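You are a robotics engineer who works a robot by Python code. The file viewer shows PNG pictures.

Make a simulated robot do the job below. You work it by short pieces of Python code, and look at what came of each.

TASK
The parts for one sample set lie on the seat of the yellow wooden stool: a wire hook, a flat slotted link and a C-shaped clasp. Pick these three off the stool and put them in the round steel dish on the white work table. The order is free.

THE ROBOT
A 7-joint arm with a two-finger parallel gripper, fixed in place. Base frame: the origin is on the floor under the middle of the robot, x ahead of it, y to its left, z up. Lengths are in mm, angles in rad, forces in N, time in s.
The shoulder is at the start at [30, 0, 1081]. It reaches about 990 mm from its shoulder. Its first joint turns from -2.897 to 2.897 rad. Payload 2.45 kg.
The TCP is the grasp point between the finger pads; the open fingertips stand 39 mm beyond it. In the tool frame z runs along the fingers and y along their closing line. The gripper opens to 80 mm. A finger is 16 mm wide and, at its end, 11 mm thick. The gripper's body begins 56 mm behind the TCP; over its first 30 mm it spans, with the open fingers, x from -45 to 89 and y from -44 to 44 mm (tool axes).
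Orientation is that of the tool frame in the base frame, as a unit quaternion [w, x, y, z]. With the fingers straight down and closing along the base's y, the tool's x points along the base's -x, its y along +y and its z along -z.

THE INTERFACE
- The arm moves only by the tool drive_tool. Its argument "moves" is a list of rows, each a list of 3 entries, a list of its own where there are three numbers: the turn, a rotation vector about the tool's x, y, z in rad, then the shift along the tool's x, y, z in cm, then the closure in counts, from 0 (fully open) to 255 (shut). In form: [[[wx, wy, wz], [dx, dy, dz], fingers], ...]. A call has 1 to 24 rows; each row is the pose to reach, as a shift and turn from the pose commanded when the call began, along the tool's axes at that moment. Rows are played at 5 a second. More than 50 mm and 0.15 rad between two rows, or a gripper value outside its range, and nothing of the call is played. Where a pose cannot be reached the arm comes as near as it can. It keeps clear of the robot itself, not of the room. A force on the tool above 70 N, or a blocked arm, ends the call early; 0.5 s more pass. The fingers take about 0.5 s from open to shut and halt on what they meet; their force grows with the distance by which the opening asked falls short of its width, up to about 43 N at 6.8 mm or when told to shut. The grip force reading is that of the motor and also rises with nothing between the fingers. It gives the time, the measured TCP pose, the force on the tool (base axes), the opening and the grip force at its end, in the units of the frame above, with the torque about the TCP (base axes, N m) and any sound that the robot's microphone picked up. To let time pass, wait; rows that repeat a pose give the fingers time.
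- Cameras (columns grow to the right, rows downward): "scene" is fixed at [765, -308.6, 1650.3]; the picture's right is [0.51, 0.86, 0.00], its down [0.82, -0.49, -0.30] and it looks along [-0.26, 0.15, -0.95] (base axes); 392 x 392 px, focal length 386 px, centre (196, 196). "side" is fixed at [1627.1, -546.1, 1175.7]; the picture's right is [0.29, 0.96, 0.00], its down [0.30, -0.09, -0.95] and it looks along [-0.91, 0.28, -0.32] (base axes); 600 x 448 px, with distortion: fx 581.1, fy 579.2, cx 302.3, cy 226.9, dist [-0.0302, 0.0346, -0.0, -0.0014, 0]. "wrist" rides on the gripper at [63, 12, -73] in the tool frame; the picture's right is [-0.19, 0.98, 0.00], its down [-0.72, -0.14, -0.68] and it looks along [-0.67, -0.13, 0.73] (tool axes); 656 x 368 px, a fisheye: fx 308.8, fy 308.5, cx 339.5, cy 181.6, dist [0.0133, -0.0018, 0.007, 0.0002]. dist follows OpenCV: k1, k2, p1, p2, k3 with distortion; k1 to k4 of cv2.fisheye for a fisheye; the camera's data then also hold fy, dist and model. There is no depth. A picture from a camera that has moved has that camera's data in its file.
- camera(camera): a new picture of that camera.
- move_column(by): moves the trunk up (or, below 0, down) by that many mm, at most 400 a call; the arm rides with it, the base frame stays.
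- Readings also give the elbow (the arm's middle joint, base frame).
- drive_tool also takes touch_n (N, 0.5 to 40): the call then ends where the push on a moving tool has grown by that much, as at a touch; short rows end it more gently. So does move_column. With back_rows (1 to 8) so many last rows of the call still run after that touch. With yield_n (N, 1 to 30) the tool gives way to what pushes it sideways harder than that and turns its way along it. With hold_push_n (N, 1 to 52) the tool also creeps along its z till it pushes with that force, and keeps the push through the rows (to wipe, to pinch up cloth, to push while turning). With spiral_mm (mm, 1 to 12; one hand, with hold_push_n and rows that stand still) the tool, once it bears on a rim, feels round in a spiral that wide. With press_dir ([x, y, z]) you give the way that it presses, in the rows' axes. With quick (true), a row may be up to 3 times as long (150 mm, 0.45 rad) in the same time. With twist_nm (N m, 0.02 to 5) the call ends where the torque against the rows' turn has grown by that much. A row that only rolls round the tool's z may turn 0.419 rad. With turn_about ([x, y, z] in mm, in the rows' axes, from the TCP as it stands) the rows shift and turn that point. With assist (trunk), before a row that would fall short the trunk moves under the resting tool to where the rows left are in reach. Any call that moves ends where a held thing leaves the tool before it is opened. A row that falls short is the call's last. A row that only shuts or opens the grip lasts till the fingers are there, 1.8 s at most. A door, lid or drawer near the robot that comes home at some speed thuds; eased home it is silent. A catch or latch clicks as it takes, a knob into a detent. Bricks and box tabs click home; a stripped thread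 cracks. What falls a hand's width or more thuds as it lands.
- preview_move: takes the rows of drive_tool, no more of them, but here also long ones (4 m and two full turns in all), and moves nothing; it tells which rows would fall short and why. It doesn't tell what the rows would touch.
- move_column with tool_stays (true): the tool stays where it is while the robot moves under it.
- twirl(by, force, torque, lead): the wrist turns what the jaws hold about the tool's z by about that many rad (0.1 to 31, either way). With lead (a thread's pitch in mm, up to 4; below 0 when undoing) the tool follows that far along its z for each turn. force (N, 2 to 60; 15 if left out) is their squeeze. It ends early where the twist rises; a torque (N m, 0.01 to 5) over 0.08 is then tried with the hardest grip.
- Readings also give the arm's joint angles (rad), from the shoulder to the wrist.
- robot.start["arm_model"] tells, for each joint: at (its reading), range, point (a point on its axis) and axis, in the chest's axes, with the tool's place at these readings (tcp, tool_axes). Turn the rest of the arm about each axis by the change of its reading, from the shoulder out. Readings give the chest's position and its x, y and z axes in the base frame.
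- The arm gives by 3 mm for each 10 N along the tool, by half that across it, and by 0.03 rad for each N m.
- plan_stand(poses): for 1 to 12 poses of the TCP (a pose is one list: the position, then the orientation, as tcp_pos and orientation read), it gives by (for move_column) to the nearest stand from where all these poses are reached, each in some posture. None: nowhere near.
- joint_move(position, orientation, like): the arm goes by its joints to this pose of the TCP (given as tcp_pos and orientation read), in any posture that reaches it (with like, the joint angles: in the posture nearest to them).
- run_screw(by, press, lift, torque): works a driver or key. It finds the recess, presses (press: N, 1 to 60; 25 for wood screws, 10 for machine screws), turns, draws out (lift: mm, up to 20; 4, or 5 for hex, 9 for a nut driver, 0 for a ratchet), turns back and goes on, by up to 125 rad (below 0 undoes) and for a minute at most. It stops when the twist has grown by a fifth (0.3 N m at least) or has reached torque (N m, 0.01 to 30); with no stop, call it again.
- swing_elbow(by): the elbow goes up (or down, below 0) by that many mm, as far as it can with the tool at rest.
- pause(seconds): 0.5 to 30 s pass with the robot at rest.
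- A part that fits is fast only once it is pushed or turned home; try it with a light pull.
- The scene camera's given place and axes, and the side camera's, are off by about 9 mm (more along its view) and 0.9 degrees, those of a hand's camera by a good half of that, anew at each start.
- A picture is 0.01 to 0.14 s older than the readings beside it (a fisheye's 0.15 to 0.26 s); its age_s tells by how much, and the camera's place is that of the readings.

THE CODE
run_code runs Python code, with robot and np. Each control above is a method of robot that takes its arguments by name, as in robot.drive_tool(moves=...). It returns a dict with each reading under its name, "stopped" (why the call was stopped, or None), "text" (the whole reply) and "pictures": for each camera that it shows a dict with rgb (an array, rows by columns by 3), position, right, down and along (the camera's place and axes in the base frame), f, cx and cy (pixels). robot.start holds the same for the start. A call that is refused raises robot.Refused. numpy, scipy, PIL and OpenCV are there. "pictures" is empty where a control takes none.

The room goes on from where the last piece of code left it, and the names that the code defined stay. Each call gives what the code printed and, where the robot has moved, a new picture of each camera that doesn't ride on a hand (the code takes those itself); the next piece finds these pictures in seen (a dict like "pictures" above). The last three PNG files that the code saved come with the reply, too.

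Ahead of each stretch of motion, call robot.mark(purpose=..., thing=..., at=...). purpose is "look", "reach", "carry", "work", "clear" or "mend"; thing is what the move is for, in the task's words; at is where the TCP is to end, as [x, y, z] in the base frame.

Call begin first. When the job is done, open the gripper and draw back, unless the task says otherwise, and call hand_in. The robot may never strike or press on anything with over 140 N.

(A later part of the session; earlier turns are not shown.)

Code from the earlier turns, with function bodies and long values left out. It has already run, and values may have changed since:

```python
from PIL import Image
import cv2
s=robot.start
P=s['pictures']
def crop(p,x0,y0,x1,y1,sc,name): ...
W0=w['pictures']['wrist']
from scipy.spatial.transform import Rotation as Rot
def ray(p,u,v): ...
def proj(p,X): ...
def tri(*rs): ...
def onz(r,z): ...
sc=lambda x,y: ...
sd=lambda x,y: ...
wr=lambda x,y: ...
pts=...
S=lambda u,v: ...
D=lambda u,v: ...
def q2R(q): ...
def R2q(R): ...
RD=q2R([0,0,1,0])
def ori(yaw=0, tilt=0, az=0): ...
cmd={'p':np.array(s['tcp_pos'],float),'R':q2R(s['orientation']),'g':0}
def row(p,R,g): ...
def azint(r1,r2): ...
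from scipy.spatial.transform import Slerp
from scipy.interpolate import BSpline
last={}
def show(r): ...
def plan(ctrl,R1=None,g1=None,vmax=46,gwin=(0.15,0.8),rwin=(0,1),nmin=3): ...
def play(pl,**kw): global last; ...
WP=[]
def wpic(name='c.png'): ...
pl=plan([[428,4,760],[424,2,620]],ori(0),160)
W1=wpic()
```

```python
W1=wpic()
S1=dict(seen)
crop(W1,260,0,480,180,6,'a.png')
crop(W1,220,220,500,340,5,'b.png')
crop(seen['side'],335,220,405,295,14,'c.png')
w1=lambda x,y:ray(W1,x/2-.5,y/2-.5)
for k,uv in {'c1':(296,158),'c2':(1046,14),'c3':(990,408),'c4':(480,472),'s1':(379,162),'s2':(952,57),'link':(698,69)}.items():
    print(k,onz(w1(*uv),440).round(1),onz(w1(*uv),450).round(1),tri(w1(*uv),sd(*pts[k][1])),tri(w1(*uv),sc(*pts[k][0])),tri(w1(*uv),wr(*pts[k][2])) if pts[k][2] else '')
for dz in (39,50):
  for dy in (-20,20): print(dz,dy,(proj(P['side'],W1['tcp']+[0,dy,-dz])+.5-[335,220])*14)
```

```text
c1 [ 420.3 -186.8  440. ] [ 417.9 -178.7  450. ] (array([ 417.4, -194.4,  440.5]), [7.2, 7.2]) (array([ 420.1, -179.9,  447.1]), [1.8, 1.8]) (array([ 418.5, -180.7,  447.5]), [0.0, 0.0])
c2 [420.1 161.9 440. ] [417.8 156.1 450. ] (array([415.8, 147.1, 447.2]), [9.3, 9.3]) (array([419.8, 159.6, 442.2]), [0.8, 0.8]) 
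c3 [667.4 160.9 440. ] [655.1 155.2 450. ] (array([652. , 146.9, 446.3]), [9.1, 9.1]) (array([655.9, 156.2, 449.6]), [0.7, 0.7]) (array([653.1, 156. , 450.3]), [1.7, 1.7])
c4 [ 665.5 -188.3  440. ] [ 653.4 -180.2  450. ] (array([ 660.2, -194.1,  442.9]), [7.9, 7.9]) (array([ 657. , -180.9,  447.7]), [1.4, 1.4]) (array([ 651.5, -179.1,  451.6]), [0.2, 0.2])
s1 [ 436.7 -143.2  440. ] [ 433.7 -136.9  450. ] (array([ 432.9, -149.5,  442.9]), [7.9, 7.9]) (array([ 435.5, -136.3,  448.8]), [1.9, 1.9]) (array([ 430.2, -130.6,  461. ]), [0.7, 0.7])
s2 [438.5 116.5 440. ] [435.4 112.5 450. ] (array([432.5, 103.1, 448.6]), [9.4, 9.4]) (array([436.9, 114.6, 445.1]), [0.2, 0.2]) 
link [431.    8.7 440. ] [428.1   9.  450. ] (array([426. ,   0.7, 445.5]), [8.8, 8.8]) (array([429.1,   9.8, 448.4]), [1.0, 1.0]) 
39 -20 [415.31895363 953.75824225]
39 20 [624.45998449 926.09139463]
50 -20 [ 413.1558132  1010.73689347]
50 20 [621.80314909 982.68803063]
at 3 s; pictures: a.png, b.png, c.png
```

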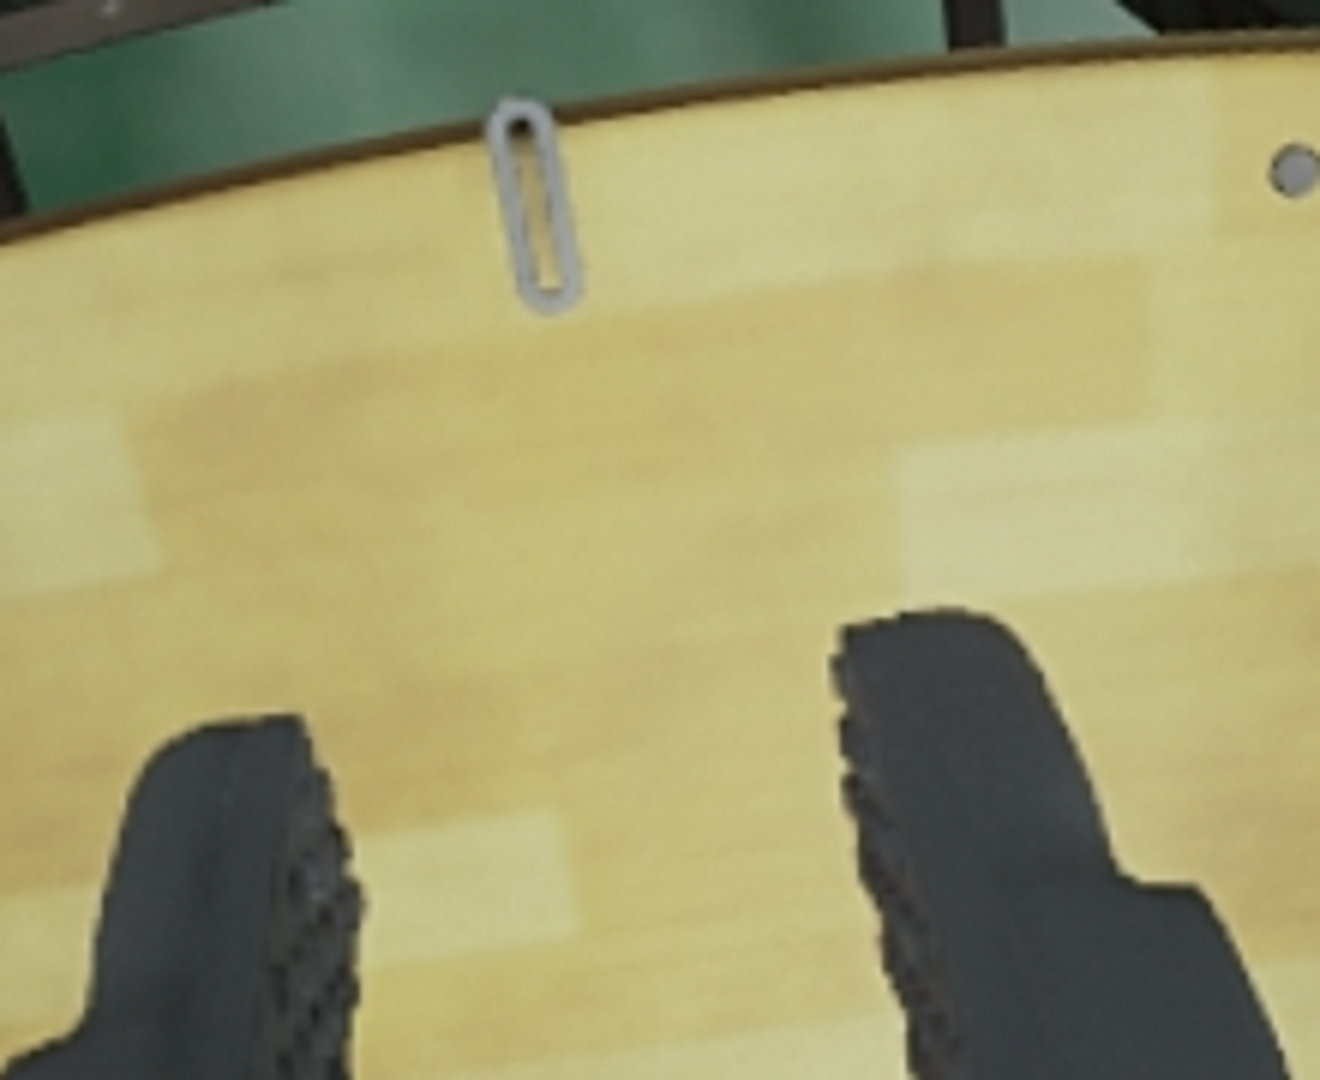

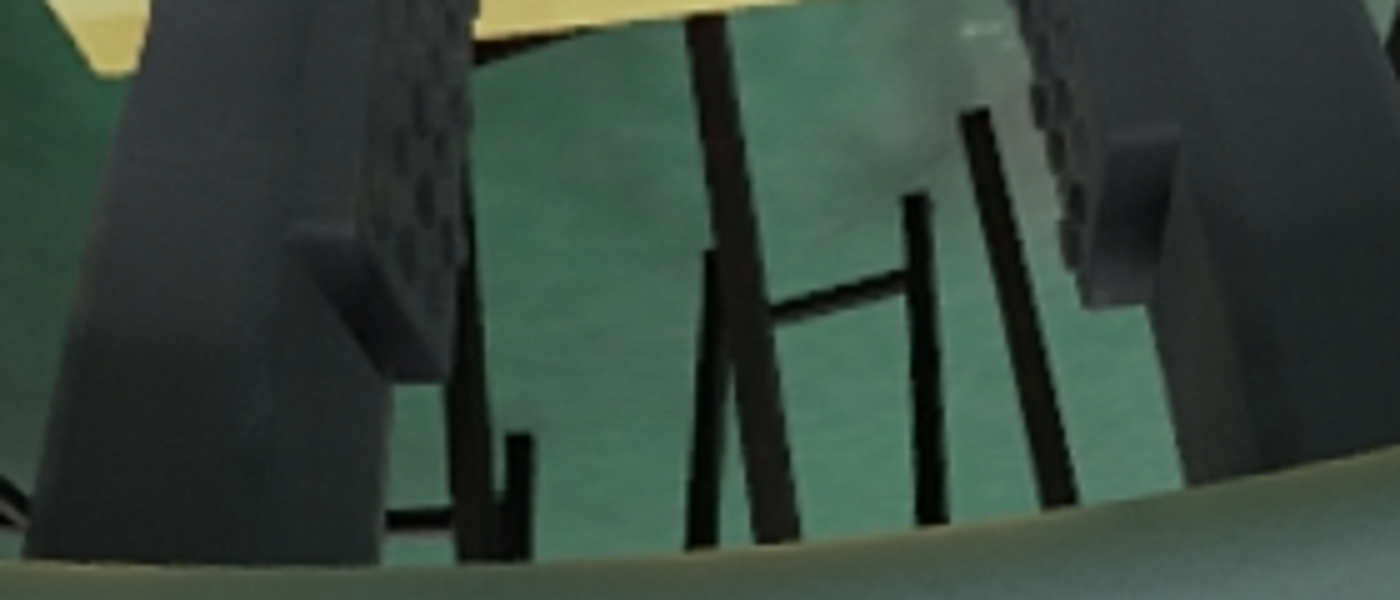

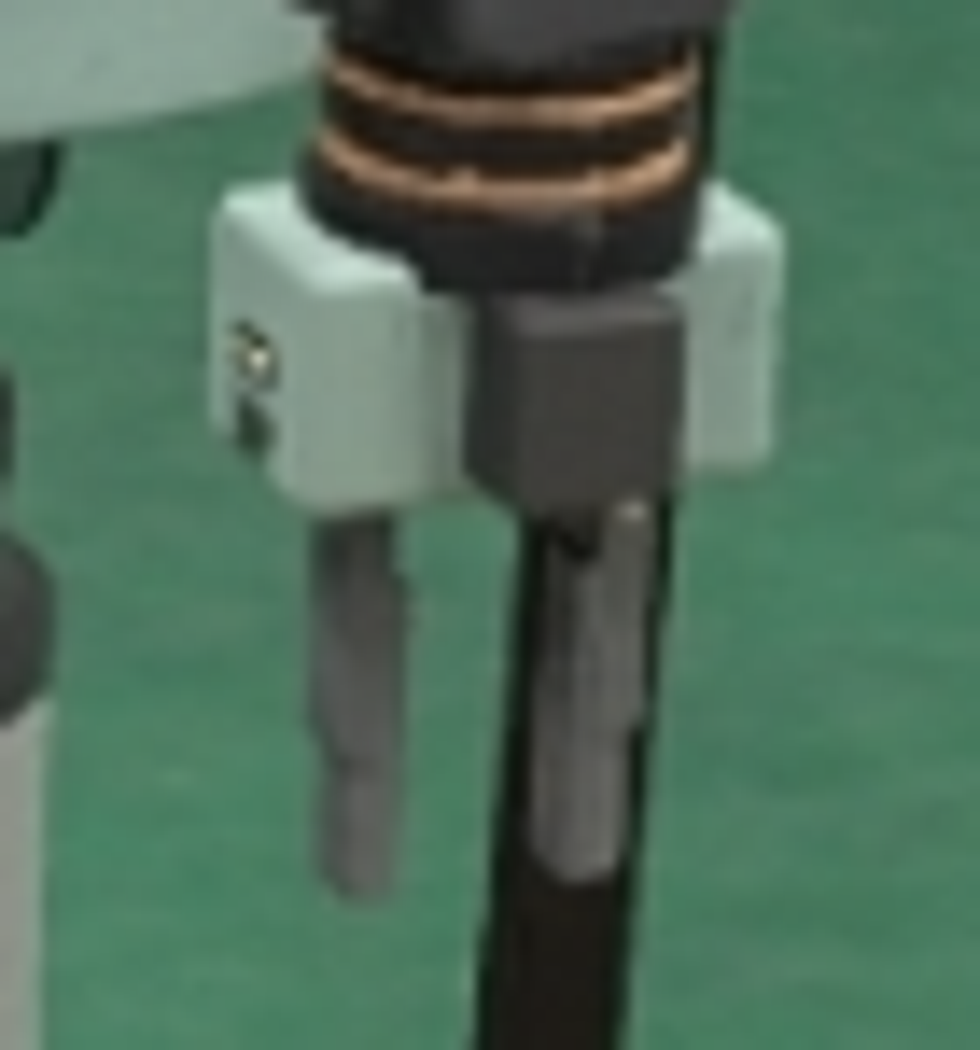

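```python
def crop2(p,x0,y0,x1,y1,sc,name,gam=0.6):
    a=(255*(np.asarray(p['rgb'])/255.)**gam).astype(np.uint8)
    Image.fromarray(a).crop((x0,y0,x1,y1)).resize((int((x1-x0)*sc),int((y1-y0)*sc)),Image.BICUBIC).save(name)
crop2(W0,140,100,290,340,5,'a.png')
crop2(W0,440,60,620,320,5,'b.png')
crop2(W1,220,90,530,340,4,'c.png')
```

```text
at 3 s; pictures: a.png, b.png, c.png
```

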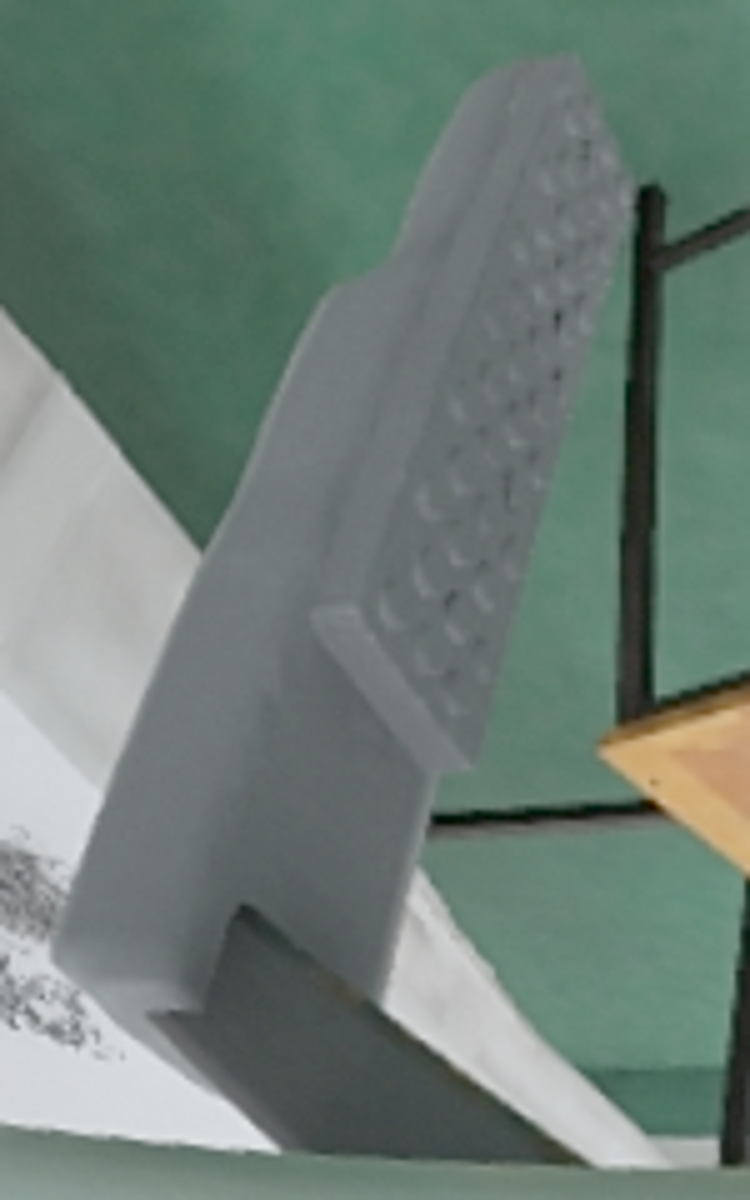

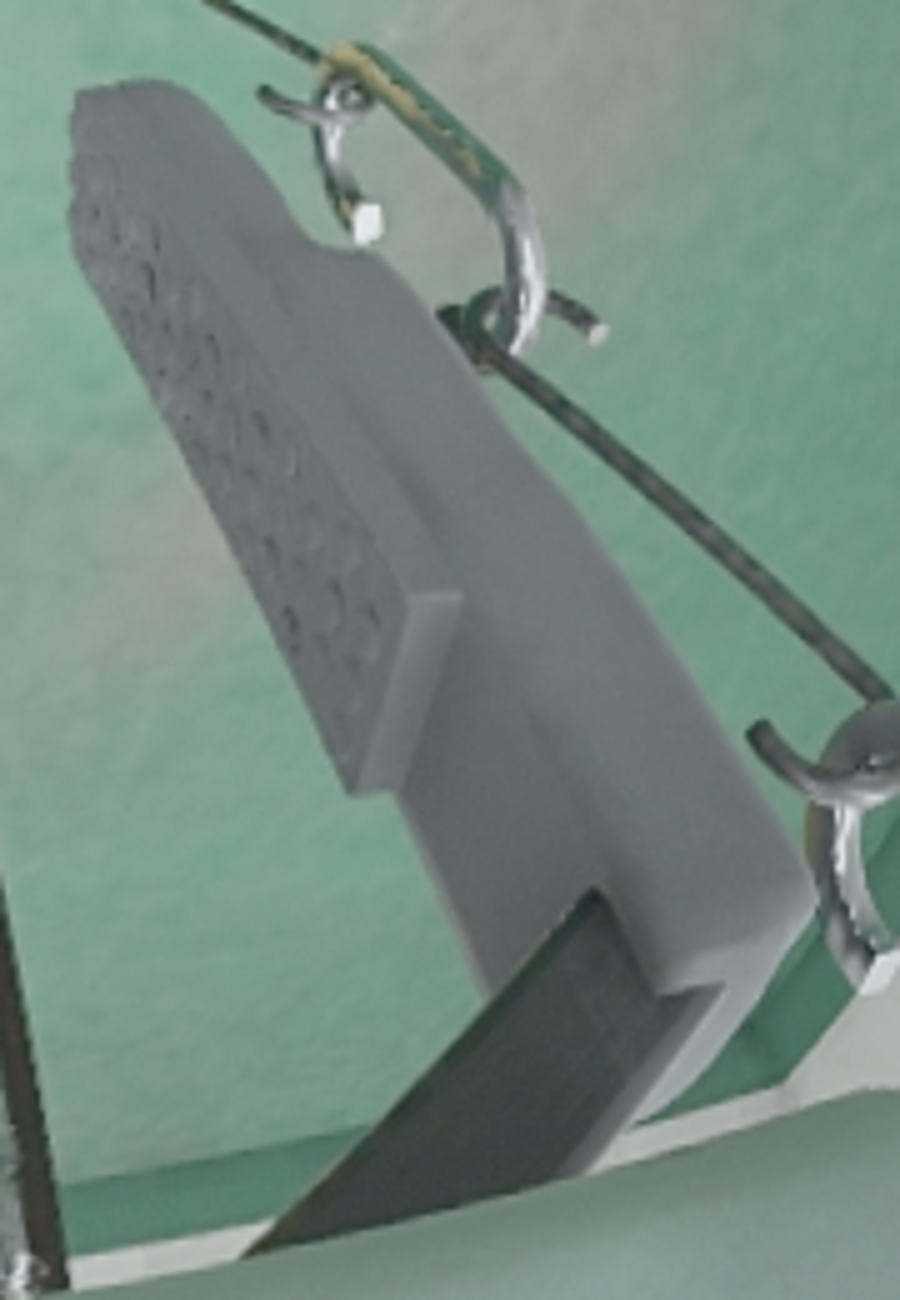

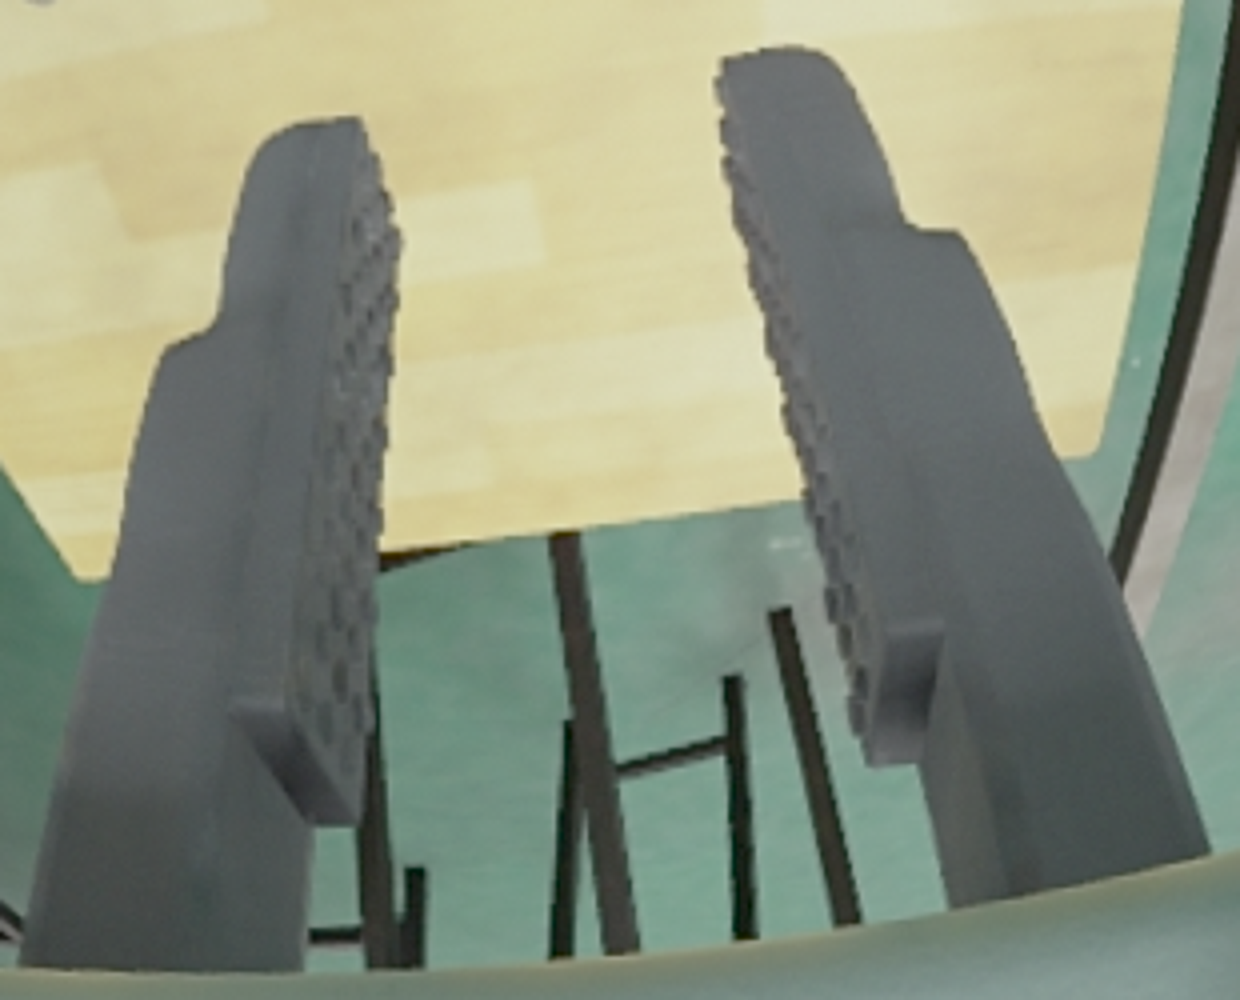

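```python
from scipy.optimize import least_squares
W0['tcp']=np.array(s['tcp_pos']); W0['q']=s['orientation']; W0['gw']=79.9
R0=q2R(W0['q'])
for W in (W0,W1):
    R=q2R(W['q']); print(R.inv().apply(W['position']-W['tcp']),[R.inv().apply(W[k]).round(4) for k in('right','down','along')])
CT=dict(W0); CT['position']=R0.inv().apply(W0['position']-W0['tcp'])
for k in('right','down','along'): CT[k]=R0.inv().apply(W0[k])
CT['q']=[1,0,0,0]
def corr(W,c):
    R=q2R(W['q']); o=dict(W); o['position']=W['position']+R.apply(c[:3]); dR=Rot.from_rotvec(R.apply(c[3:6]))
    for k in('right','down','along'): o[k]=dR.apply(W[k])
    return o
a_=lambda x,y:np.array([140+x/5-.5,100+y/5-.5]); b_=lambda x,y:np.array([440+x/5-.5,60+y/5-.5]); c_=lambda x,y:np.array([220+x/4-.5,90+y/4-.5])
# (opening idx, side, kind, uv)
FO=[(0,-1,'ni',a_(357,606)),(0,-1,'fi',a_(473,768)),(0,-1,'no',a_(311,610)),(0,-1,'fo',a_(433,772)),(0,-1,'tip',a_(577,54)),
(0,1,'ni',b_(410,597)),(0,1,'fi',b_(352,796)),(0,1,'no',b_(462,592)),(0,1,'fo',b_(398,790)),(0,1,'tip',b_(77,93)),
(1,-1,'ni',c_(286,703)),(1,-1,'fi',c_(357,826)),(1,-1,'no',c_(229,706)),(1,-1,'fo',c_(313,825)),(1,-1,'tip',c_(361,116)),
(1,1,'ni',c_(885,629)),(1,1,'fi',c_(868,766)),(1,1,'no',c_(945,624)),(1,1,'fo',c_(919,763)),(1,1,'tip',c_(721,58))]
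def fres(c,g):
    hw,b,th,ztop,dz,xt=g; C=corr(CT,c); out=[]
    for i,sg,k,uv in FO:
        y=(79.9,30.)[i]/2+b; z=-dz*i
        X={'ni':(hw,y,ztop),'fi':(-hw,y,ztop),'no':(hw,y+th,ztop),'fo':(-hw,y+th,ztop),'tip':(xt,y,39)}[k]
        out+=list((proj(C,[X[0],sg*X[1],X[2]+z])-uv)/0.5)
    return out
def f(x): return np.r_[fres(x[:6],x[6:]),x[:3]/4,x[3:6]/0.007]
o=least_squares(f,np.r_[np.zeros(6),8,.5,4,-15,12,7]); np.set_printoptions(suppress=True,precision=3)
print(o.x,np.sqrt(np.diag(np.linalg.inv(o.jac.T@o.jac))),o.fun.round(1),sep='\n')
cal=o.x[:6]
```

```text
[ 63.62687277  13.37277313 -72.1       ] [array([-0.1912,  0.9816, -0.0012]), array([-0.7182, -0.1409, -0.6814]), array([-0.669 , -0.1295,  0.7319])]
[ 62.33026331  14.18347705 -70.75321374] [array([-0.1955,  0.9807,  0.0019]), array([-0.7185, -0.1418, -0.6809]), array([-0.6675, -0.1345,  0.7324])]
[ -2.064  -8.128   1.526   0.003   0.001  -0.001   7.7     0.99    3.11
 -20.185  15.512   7.664]
[0.341 0.166 0.469 0.001 0.005 0.002 0.072 0.087 0.068 0.409 0.085 0.345]
[-0.2  0.8  0.6 -0.3 -0.2  1.1 -0.7 -0.8 -0.  -0.2 -0.1  1.  -0.5 -0.1
 -0.1 -0.3 -0.  -1.2  0.1 -0.3 -1.3 -1.1  1.2 -0.7  0.3 -0.7 -0.1  1.2
  0.4 -0.1  0.8  1.   0.4  1.9 -0.3 -1.1 -0.6 -0.6  0.3  0.5 -0.5 -2.
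  0.4  0.4  0.1 -0.2]
at 3 s; pictures: none, as the robot has not moved
```

```python
def projN(p,X):
    d=X-p['position']; c=np.stack([d@p['right'],d@p['down'],d@p['along']],-1)
    r=np.hypot(c[...,0],c[...,1])+1e-9; t=np.arctan2(r,c[...,2]); k=p['dist']; td=t*(1+k[0]*t**2+k[1]*t**4+k[2]*t**6+k[3]*t**8)
    return p['cx']+p['f']*td*c[...,0]/r,p['cy']+p['fy']*td*c[...,1]/r
def ortho(W,xc,yc,z,half=35,sc=14,name='a.png',marks=()):
    C=corr(W,cal); n=int(2*half*sc); g=(np.arange(n)+.5)/sc-half
    X=np.stack(np.broadcast_arrays(xc+g[:,None],yc+g[None,:],z+0*g[:,None]),-1)
    u,v=projN(C,X); im=cv2.remap(np.asarray(W['rgb']).astype(np.uint8),u.astype(np.float32),v.astype(np.float32),cv2.INTER_CUBIC)
    for t in range(int(np.ceil((xc-half)/10)*10),int(xc+half),10):
        q=int((t-xc+half)*sc); im[q,::4]=(0,0,255); cv2.putText(im,str(t),(2,q-3),0,.5,(0,0,255),1)
    for t in range(int(np.ceil((yc-half)/10)*10),int(yc+half),10):
        q=int((t-yc+half)*sc); im[::4,q]=(0,0,255); cv2.putText(im,str(t),(q+2,n-5),0,.5,(0,0,255),1)
    for poly in marks:
        cv2.polylines(im,[np.array([[(p[1]-yc+half)*sc,(p[0]-xc+half)*sc] for p in poly]).astype(np.int32)],True,(255,0,0),1)
    Image.fromarray(im).save(name)
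C0,C1=corr(W0,cal),corr(W1,cal)
for k,uv in {'c1':(296,158),'c3':(990,408),'c4':(480,472),'s1':(379,162)}.items():
    print(k,tri(ray(C1,uv[0]/2-.5,uv[1]/2-.5),ray(C0,pts[k][2][0]/2-.5,pts[k][2][1]/2-.5)))
ortho(W1,430,0,450,name='a.png'); ortho(W1,435,-110,450,name='b.png')
ortho(W0,640,95,450,name='c.png')
```

```text
c1 (array([ 421. , -191.7,  444.2]), [0.5, 0.5])
c3 (array([654.4, 147. , 449. ]), [1.3, 1.3])
c4 (array([ 653.9, -188.2,  450.4]), [0.8, 0.8])
s1 (array([ 432.5, -140.5,  458.9]), [1.3, 1.3])
at 3 s; pictures: a.png, b.png, c.png
```

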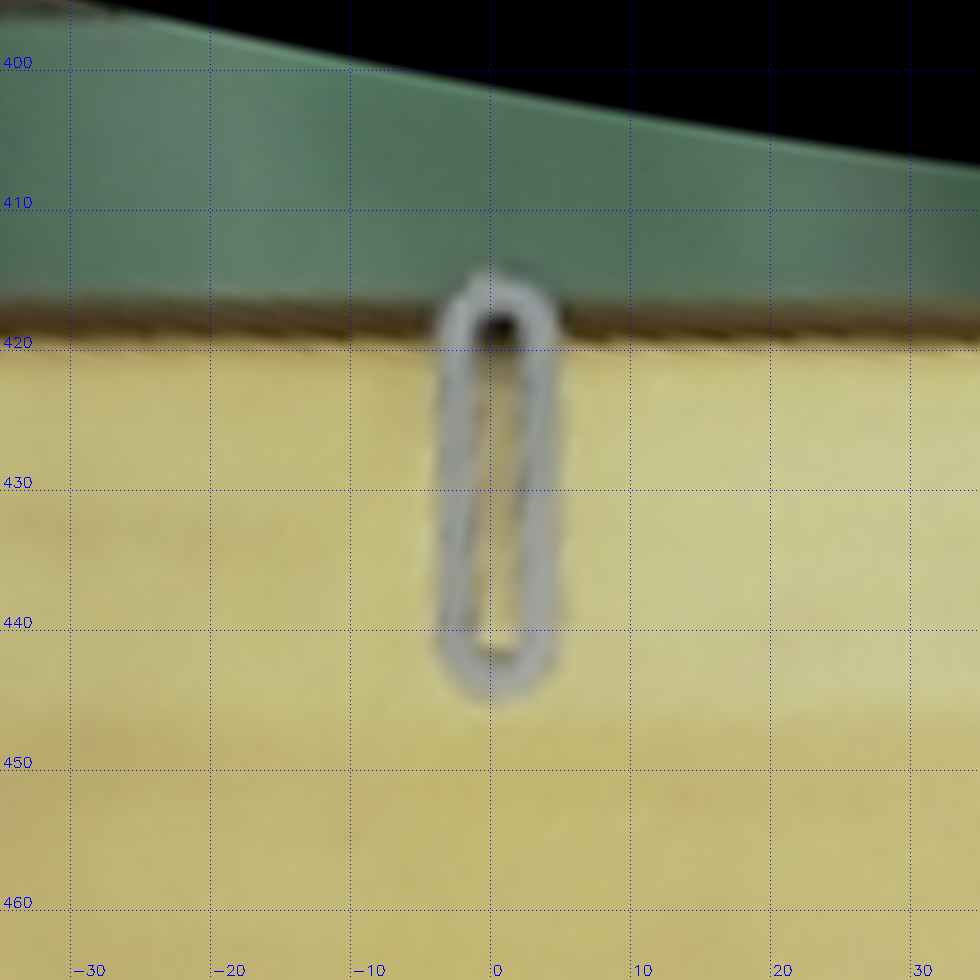

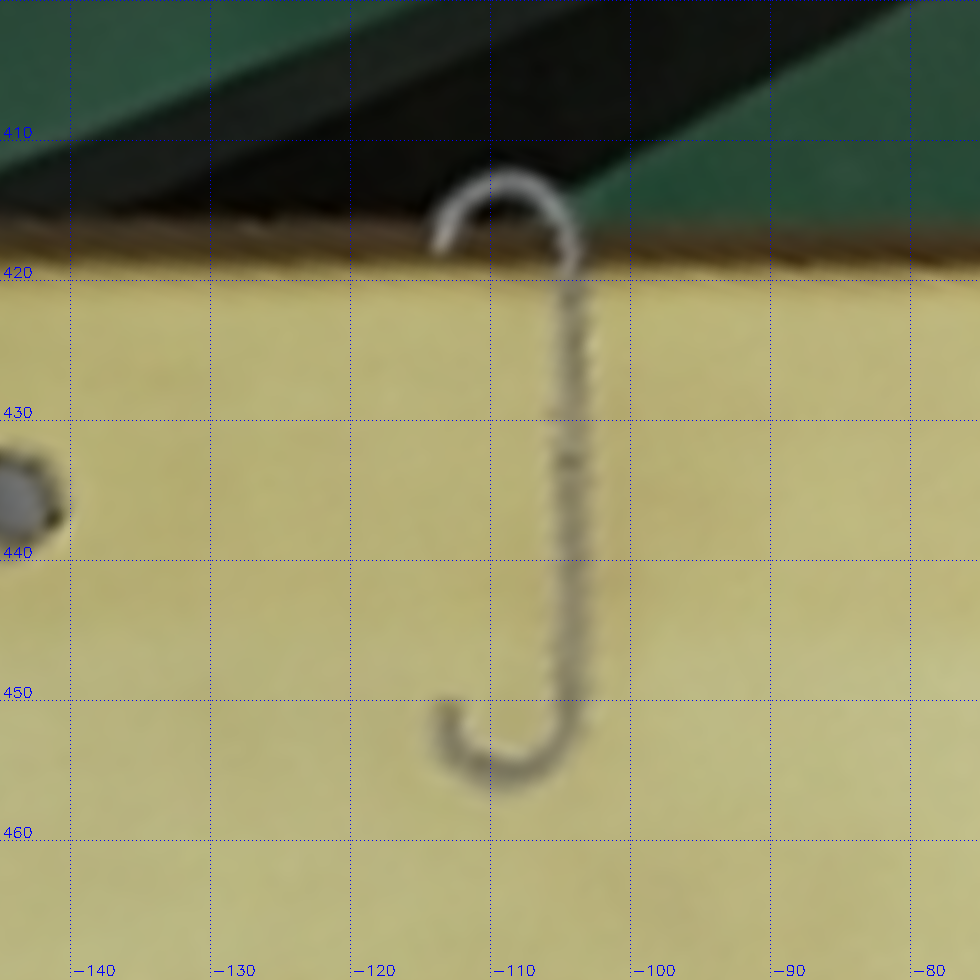

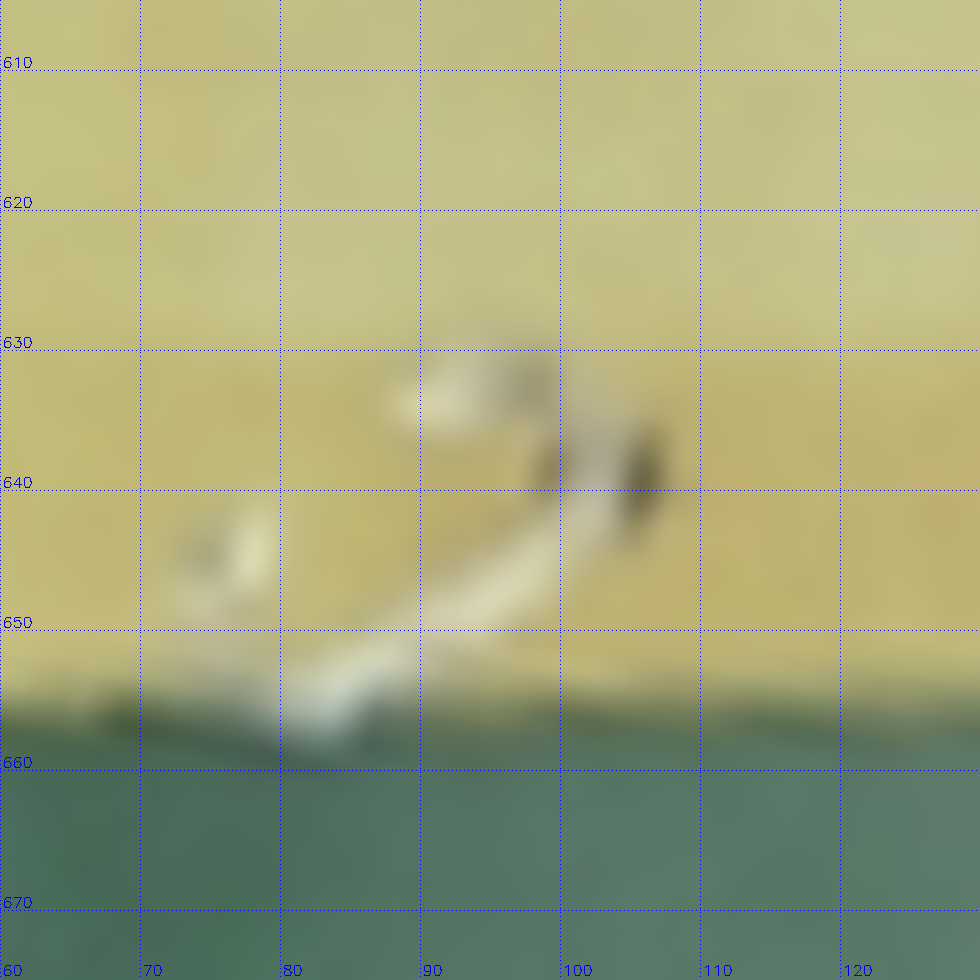

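```python
cnt=lambda w:255*(1-w/80.)
tipz=lambda w:39-0.311*(80-w)
robot.mark(purpose='reach',thing='flat slotted link',at=[431,0.5,468])
r=play(plan([[431,0.5,540],[431,0.5,484]],ori(0),cnt(19),vmax=36,gwin=(0.0,0.3)))
W2=wpic()
def pads(W,w=None,p=None):
    R=q2R(W['q']); w=W['gw'] if w is None else w; p=W['tcp'] if p is None else p
    return [[p+R.apply([x,sg*y,tipz(w)]) for x,y in((8,w/2),(8,w/2+11),(-8,w/2+11),(-8,w/2))] for sg in(1,-1)]
ortho(W2,430,0,450,name='a.png',marks=pads(W2))
crop2(W2,240,90,500,340,4,'b.png')
Cc=corr(CT,cal)
for sg in(-1,1): print((proj(Cc,[7.7,sg*(W2['gw']/2+1),tipz(W2['gw'])])+.5-[240,90])*4,(proj(Cc,[7.7,sg*(W2['gw']/2+1),tipz(W2['gw'])-59.2])+.5-[240,90])*4)
```

```text
t: 4.6
tcp_pos: [429.5, 1.4, 483.6]
orientation: [0.0, 0.0, 1.0, -0.001]
ft_force: [1.1, 0.2, 0.0]
ft_torque: [0.04, -0.01, 0.06]
grip_width: 19.9
grasp_force: 0.1
joint angles: [-0.044, 1.515, -0.037, 1.756, -0.255, -0.133, 0.293]
elbow: [438.2, 16.7, 1062.8]
joints allow a turn about the tool's z of: [5.061, -5.061]
trunk travel left (down, up): [-109.0, 431.0]
chest position: [1.4, 0.2, 1079.8]
chest axes: [[1.0, 0.0001, -0.0004], [-0.0001, 1.0, 0.0], [0.0004, 0.0, 1.0]]
[335.484 124.49 ] [290.34  745.427]
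[588.932  84.706] [720.397 697.912]
at 5 s; pictures: scene, side, c.png, a.png, b.png
```

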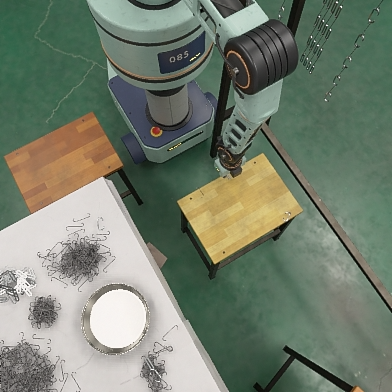

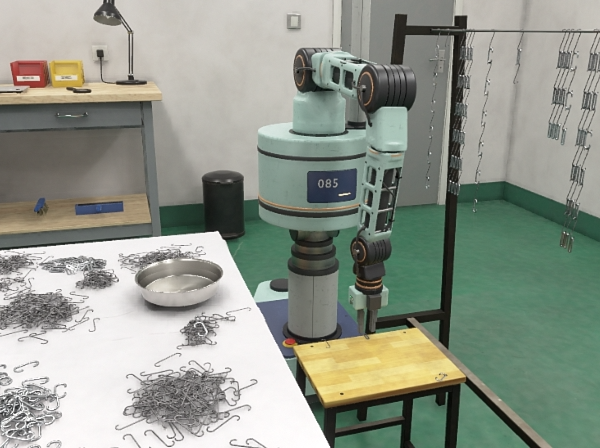

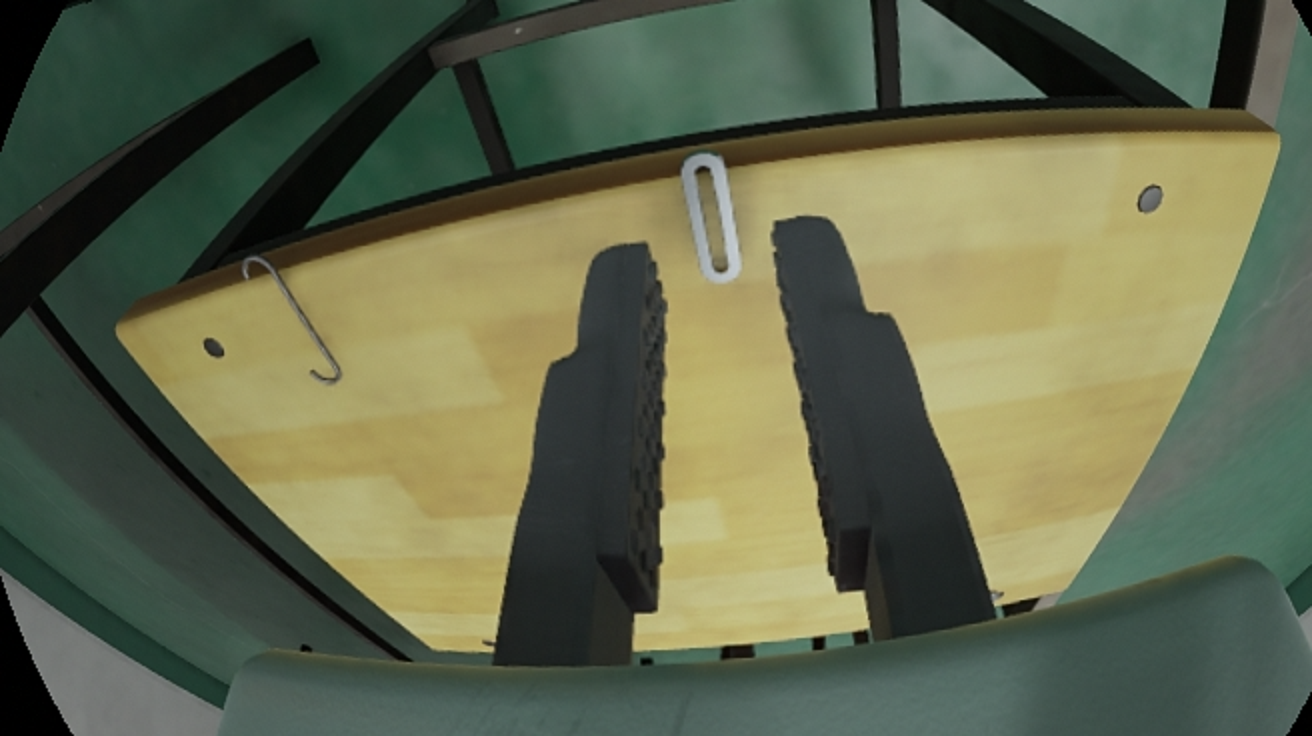

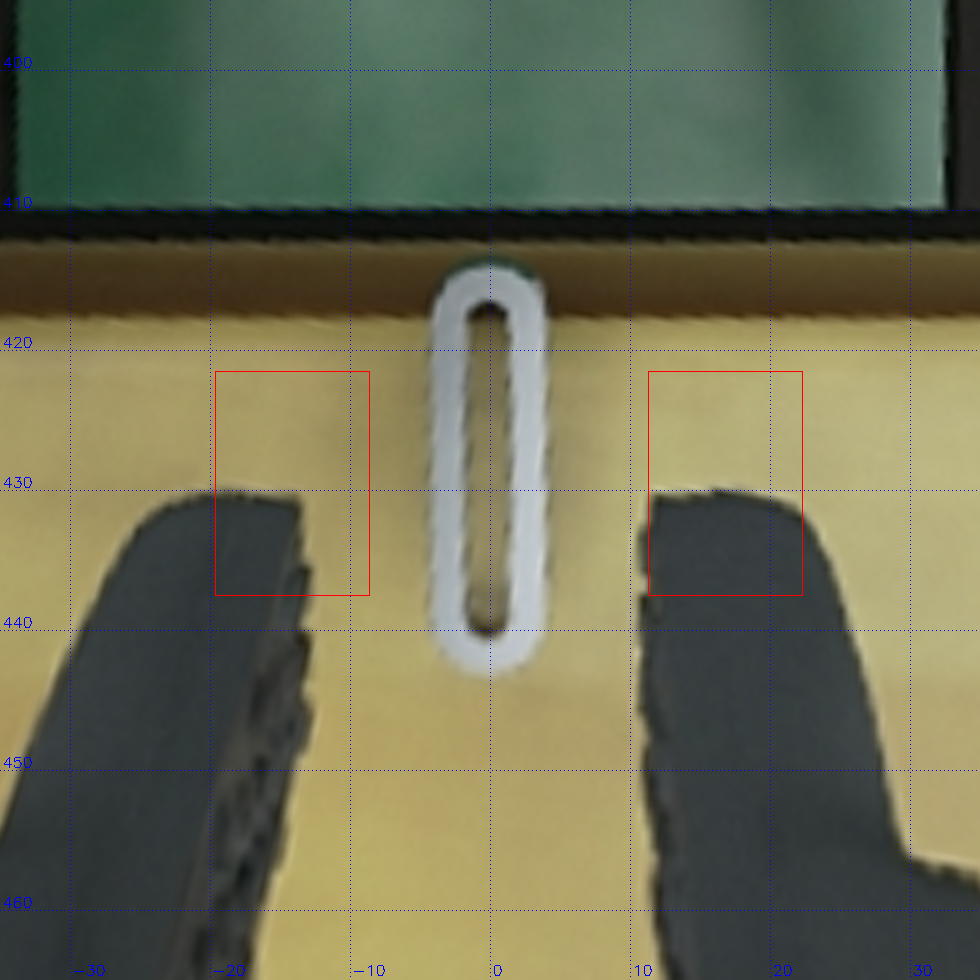

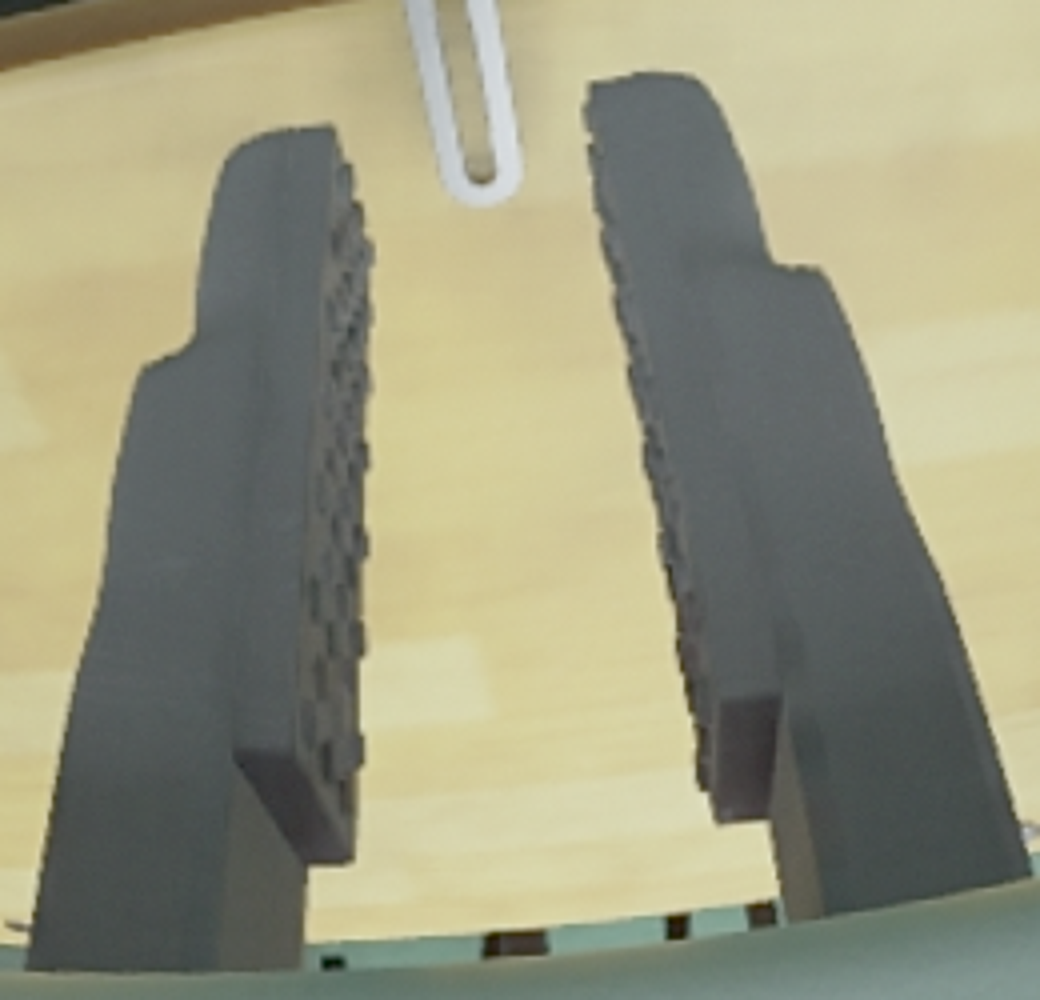

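```python
def rel(W,p=None):
    o=dict(W); R=q2R(W['q']); p=W['tcp'] if p is None else np.array(p,float); o['tcp']=p; o['position']=p+R.apply(CT['position'])
    for k in('right','down','along'): o[k]=R.apply(CT[k])
    return o
print(W2['position'],rel(W2)['position'])
A,B=corr(rel(W1),cal),corr(rel(W2),cal)
for k,u1,u2 in [('s1',(379,162),(213,347)),('s2',(952,57),(1150,198)),('linkfar',(703,105),(723,284)),('linknear',(693,33),(702,153)),('hookfar',(461,181),(331,382))]:
    print(k,tri(ray(A,u1[0]/2-.5,u1[1]/2-.5),ray(B,u2[0]/2-.5,u2[1]/2-.5)))
ortho(rel(W2),430,0,450,name='a.png',marks=pads(W2)); ortho(rel(W2),435,-110,450,name='b.png')
crop(W2,320,65,390,150,12,'c.png')
```

```text
[367.2  13.8 554.8] [365.873  14.917 555.673]
s1 (array([ 438.7, -151.4,  440.1]), [0.2, 0.2])
s2 (array([438.3, 107.4, 441.8]), [0.0, 0.0])
linkfar (array([446.5,   0.2, 444.3]), [0.5, 0.5])
linknear (array([415.7,   1.3, 443.4]), [0.2, 0.2])
hookfar (array([ 459.3, -114.6,  440.7]), [0.4, 0.4])
at 5 s; pictures: a.png, b.png, c.png
```

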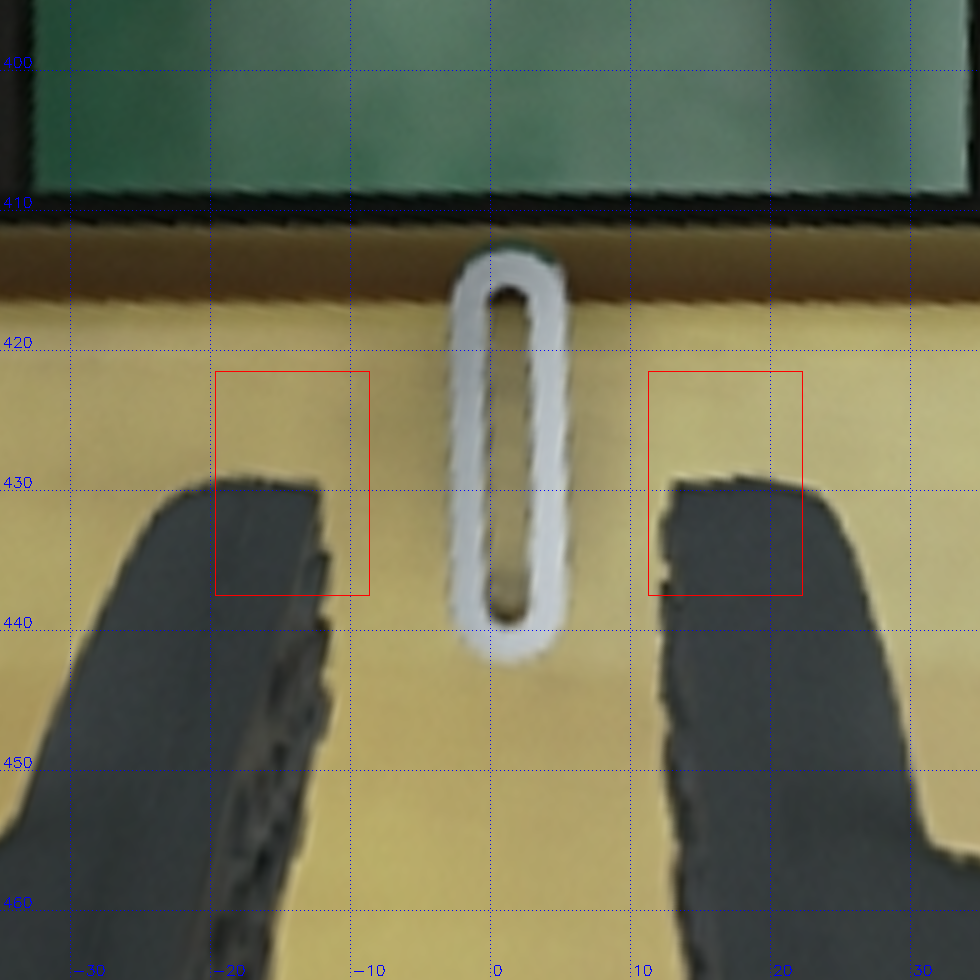

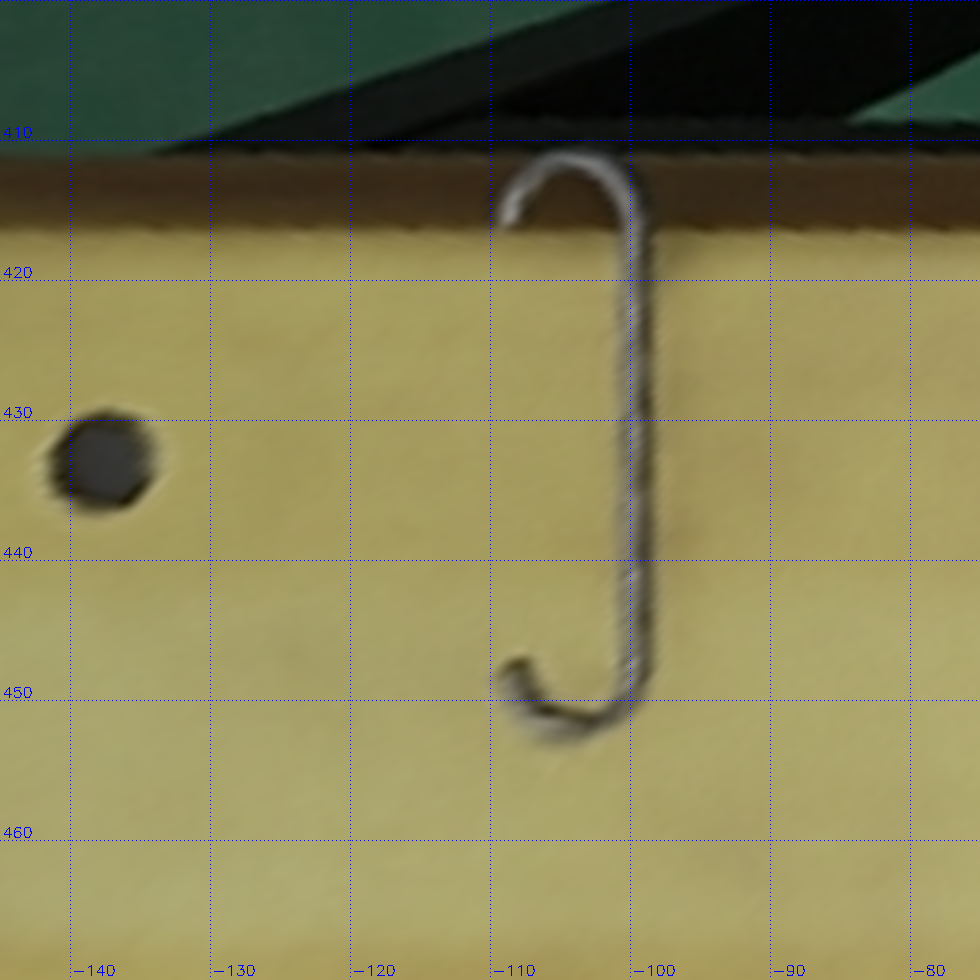

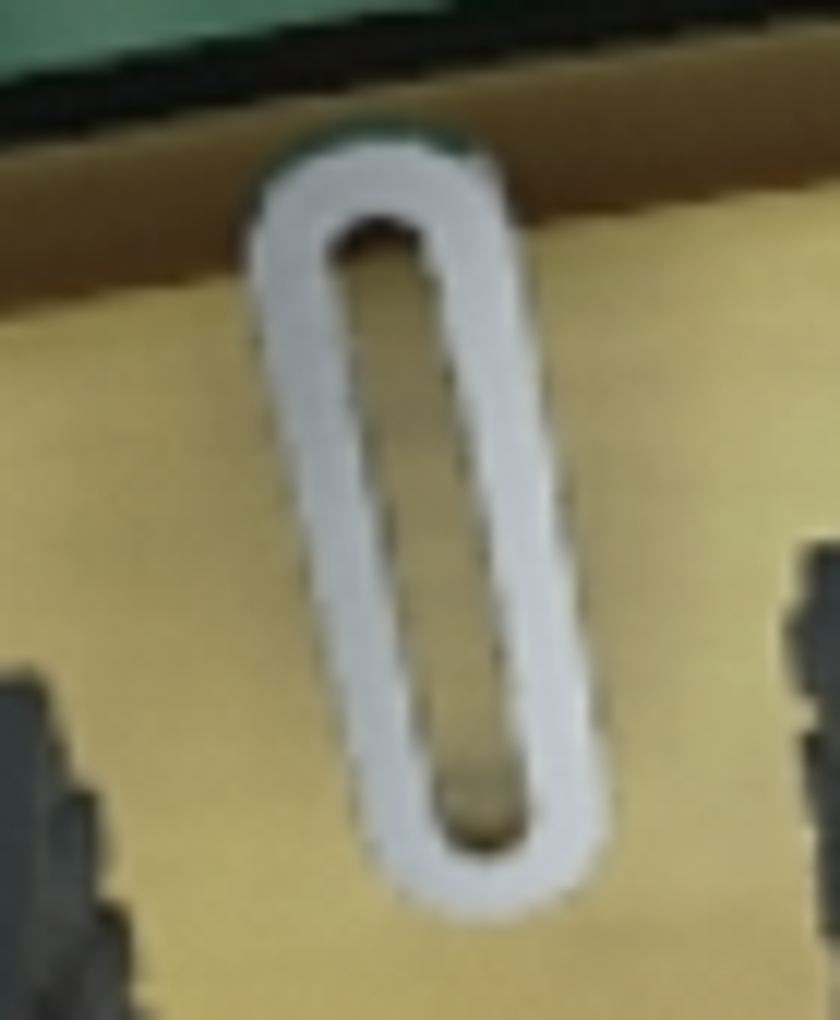

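```python
zs=[479,474.5,470.5,467.5]+list(np.arange(465.5,453,-1.2))
pl=[(np.array([432.7,0.3,z]),ori(0),cnt(15.5)) for z in zs]
robot.mark(purpose='reach',thing='flat slotted link',at=[432.7,0.3,460])
r=play(pl,touch_n=2.5); cmd['g']=cnt(15.5)
W3=wpic()
zs_=r['tcp_pos'][2]-tipz(r['grip_width']); print('seat',zs_,r['stopped'])
ortho(rel(W3),430,0,zs_+1,name='a.png',marks=pads(W3)); crop2(W3,280,60,440,180,7,'b.png')
```

```text
t: 6.3
tcp_pos: [433.8, 0.2, 469.0]
orientation: [0.0, -0.001, 1.0, -0.001]
ft_force: [-0.9, 0.0, 2.2]
ft_torque: [0.05, 0.05, 0.02]
grip_width: 15.0
grasp_force: 0.1
joint angles: [-0.037, 1.55, -0.033, 1.705, -0.257, -0.119, 0.29]
elbow: [435.4, 15.9, 1049.6]
joints allow a turn about the tool's z of: [5.061, -5.061]
trunk travel left (down, up): [-109.0, 431.0]
chest position: [1.3, 0.2, 1079.8]
chest axes: [[1.0, 0.0001, -0.0003], [-0.0001, 1.0, 0.0], [0.0003, 0.0, 1.0]]
stopped in row 6: the force on the tool changed by as much as was asked; the commanded pose now lies on the row's line, as far along as the tool got
seat 450.215 stopped in row 6: the force on the tool changed by as much as was asked; the commanded pose now lies on the row's line, as far along as the tool got
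at 6 s; pictures: scene, side, c.png, a.png, b.png
```

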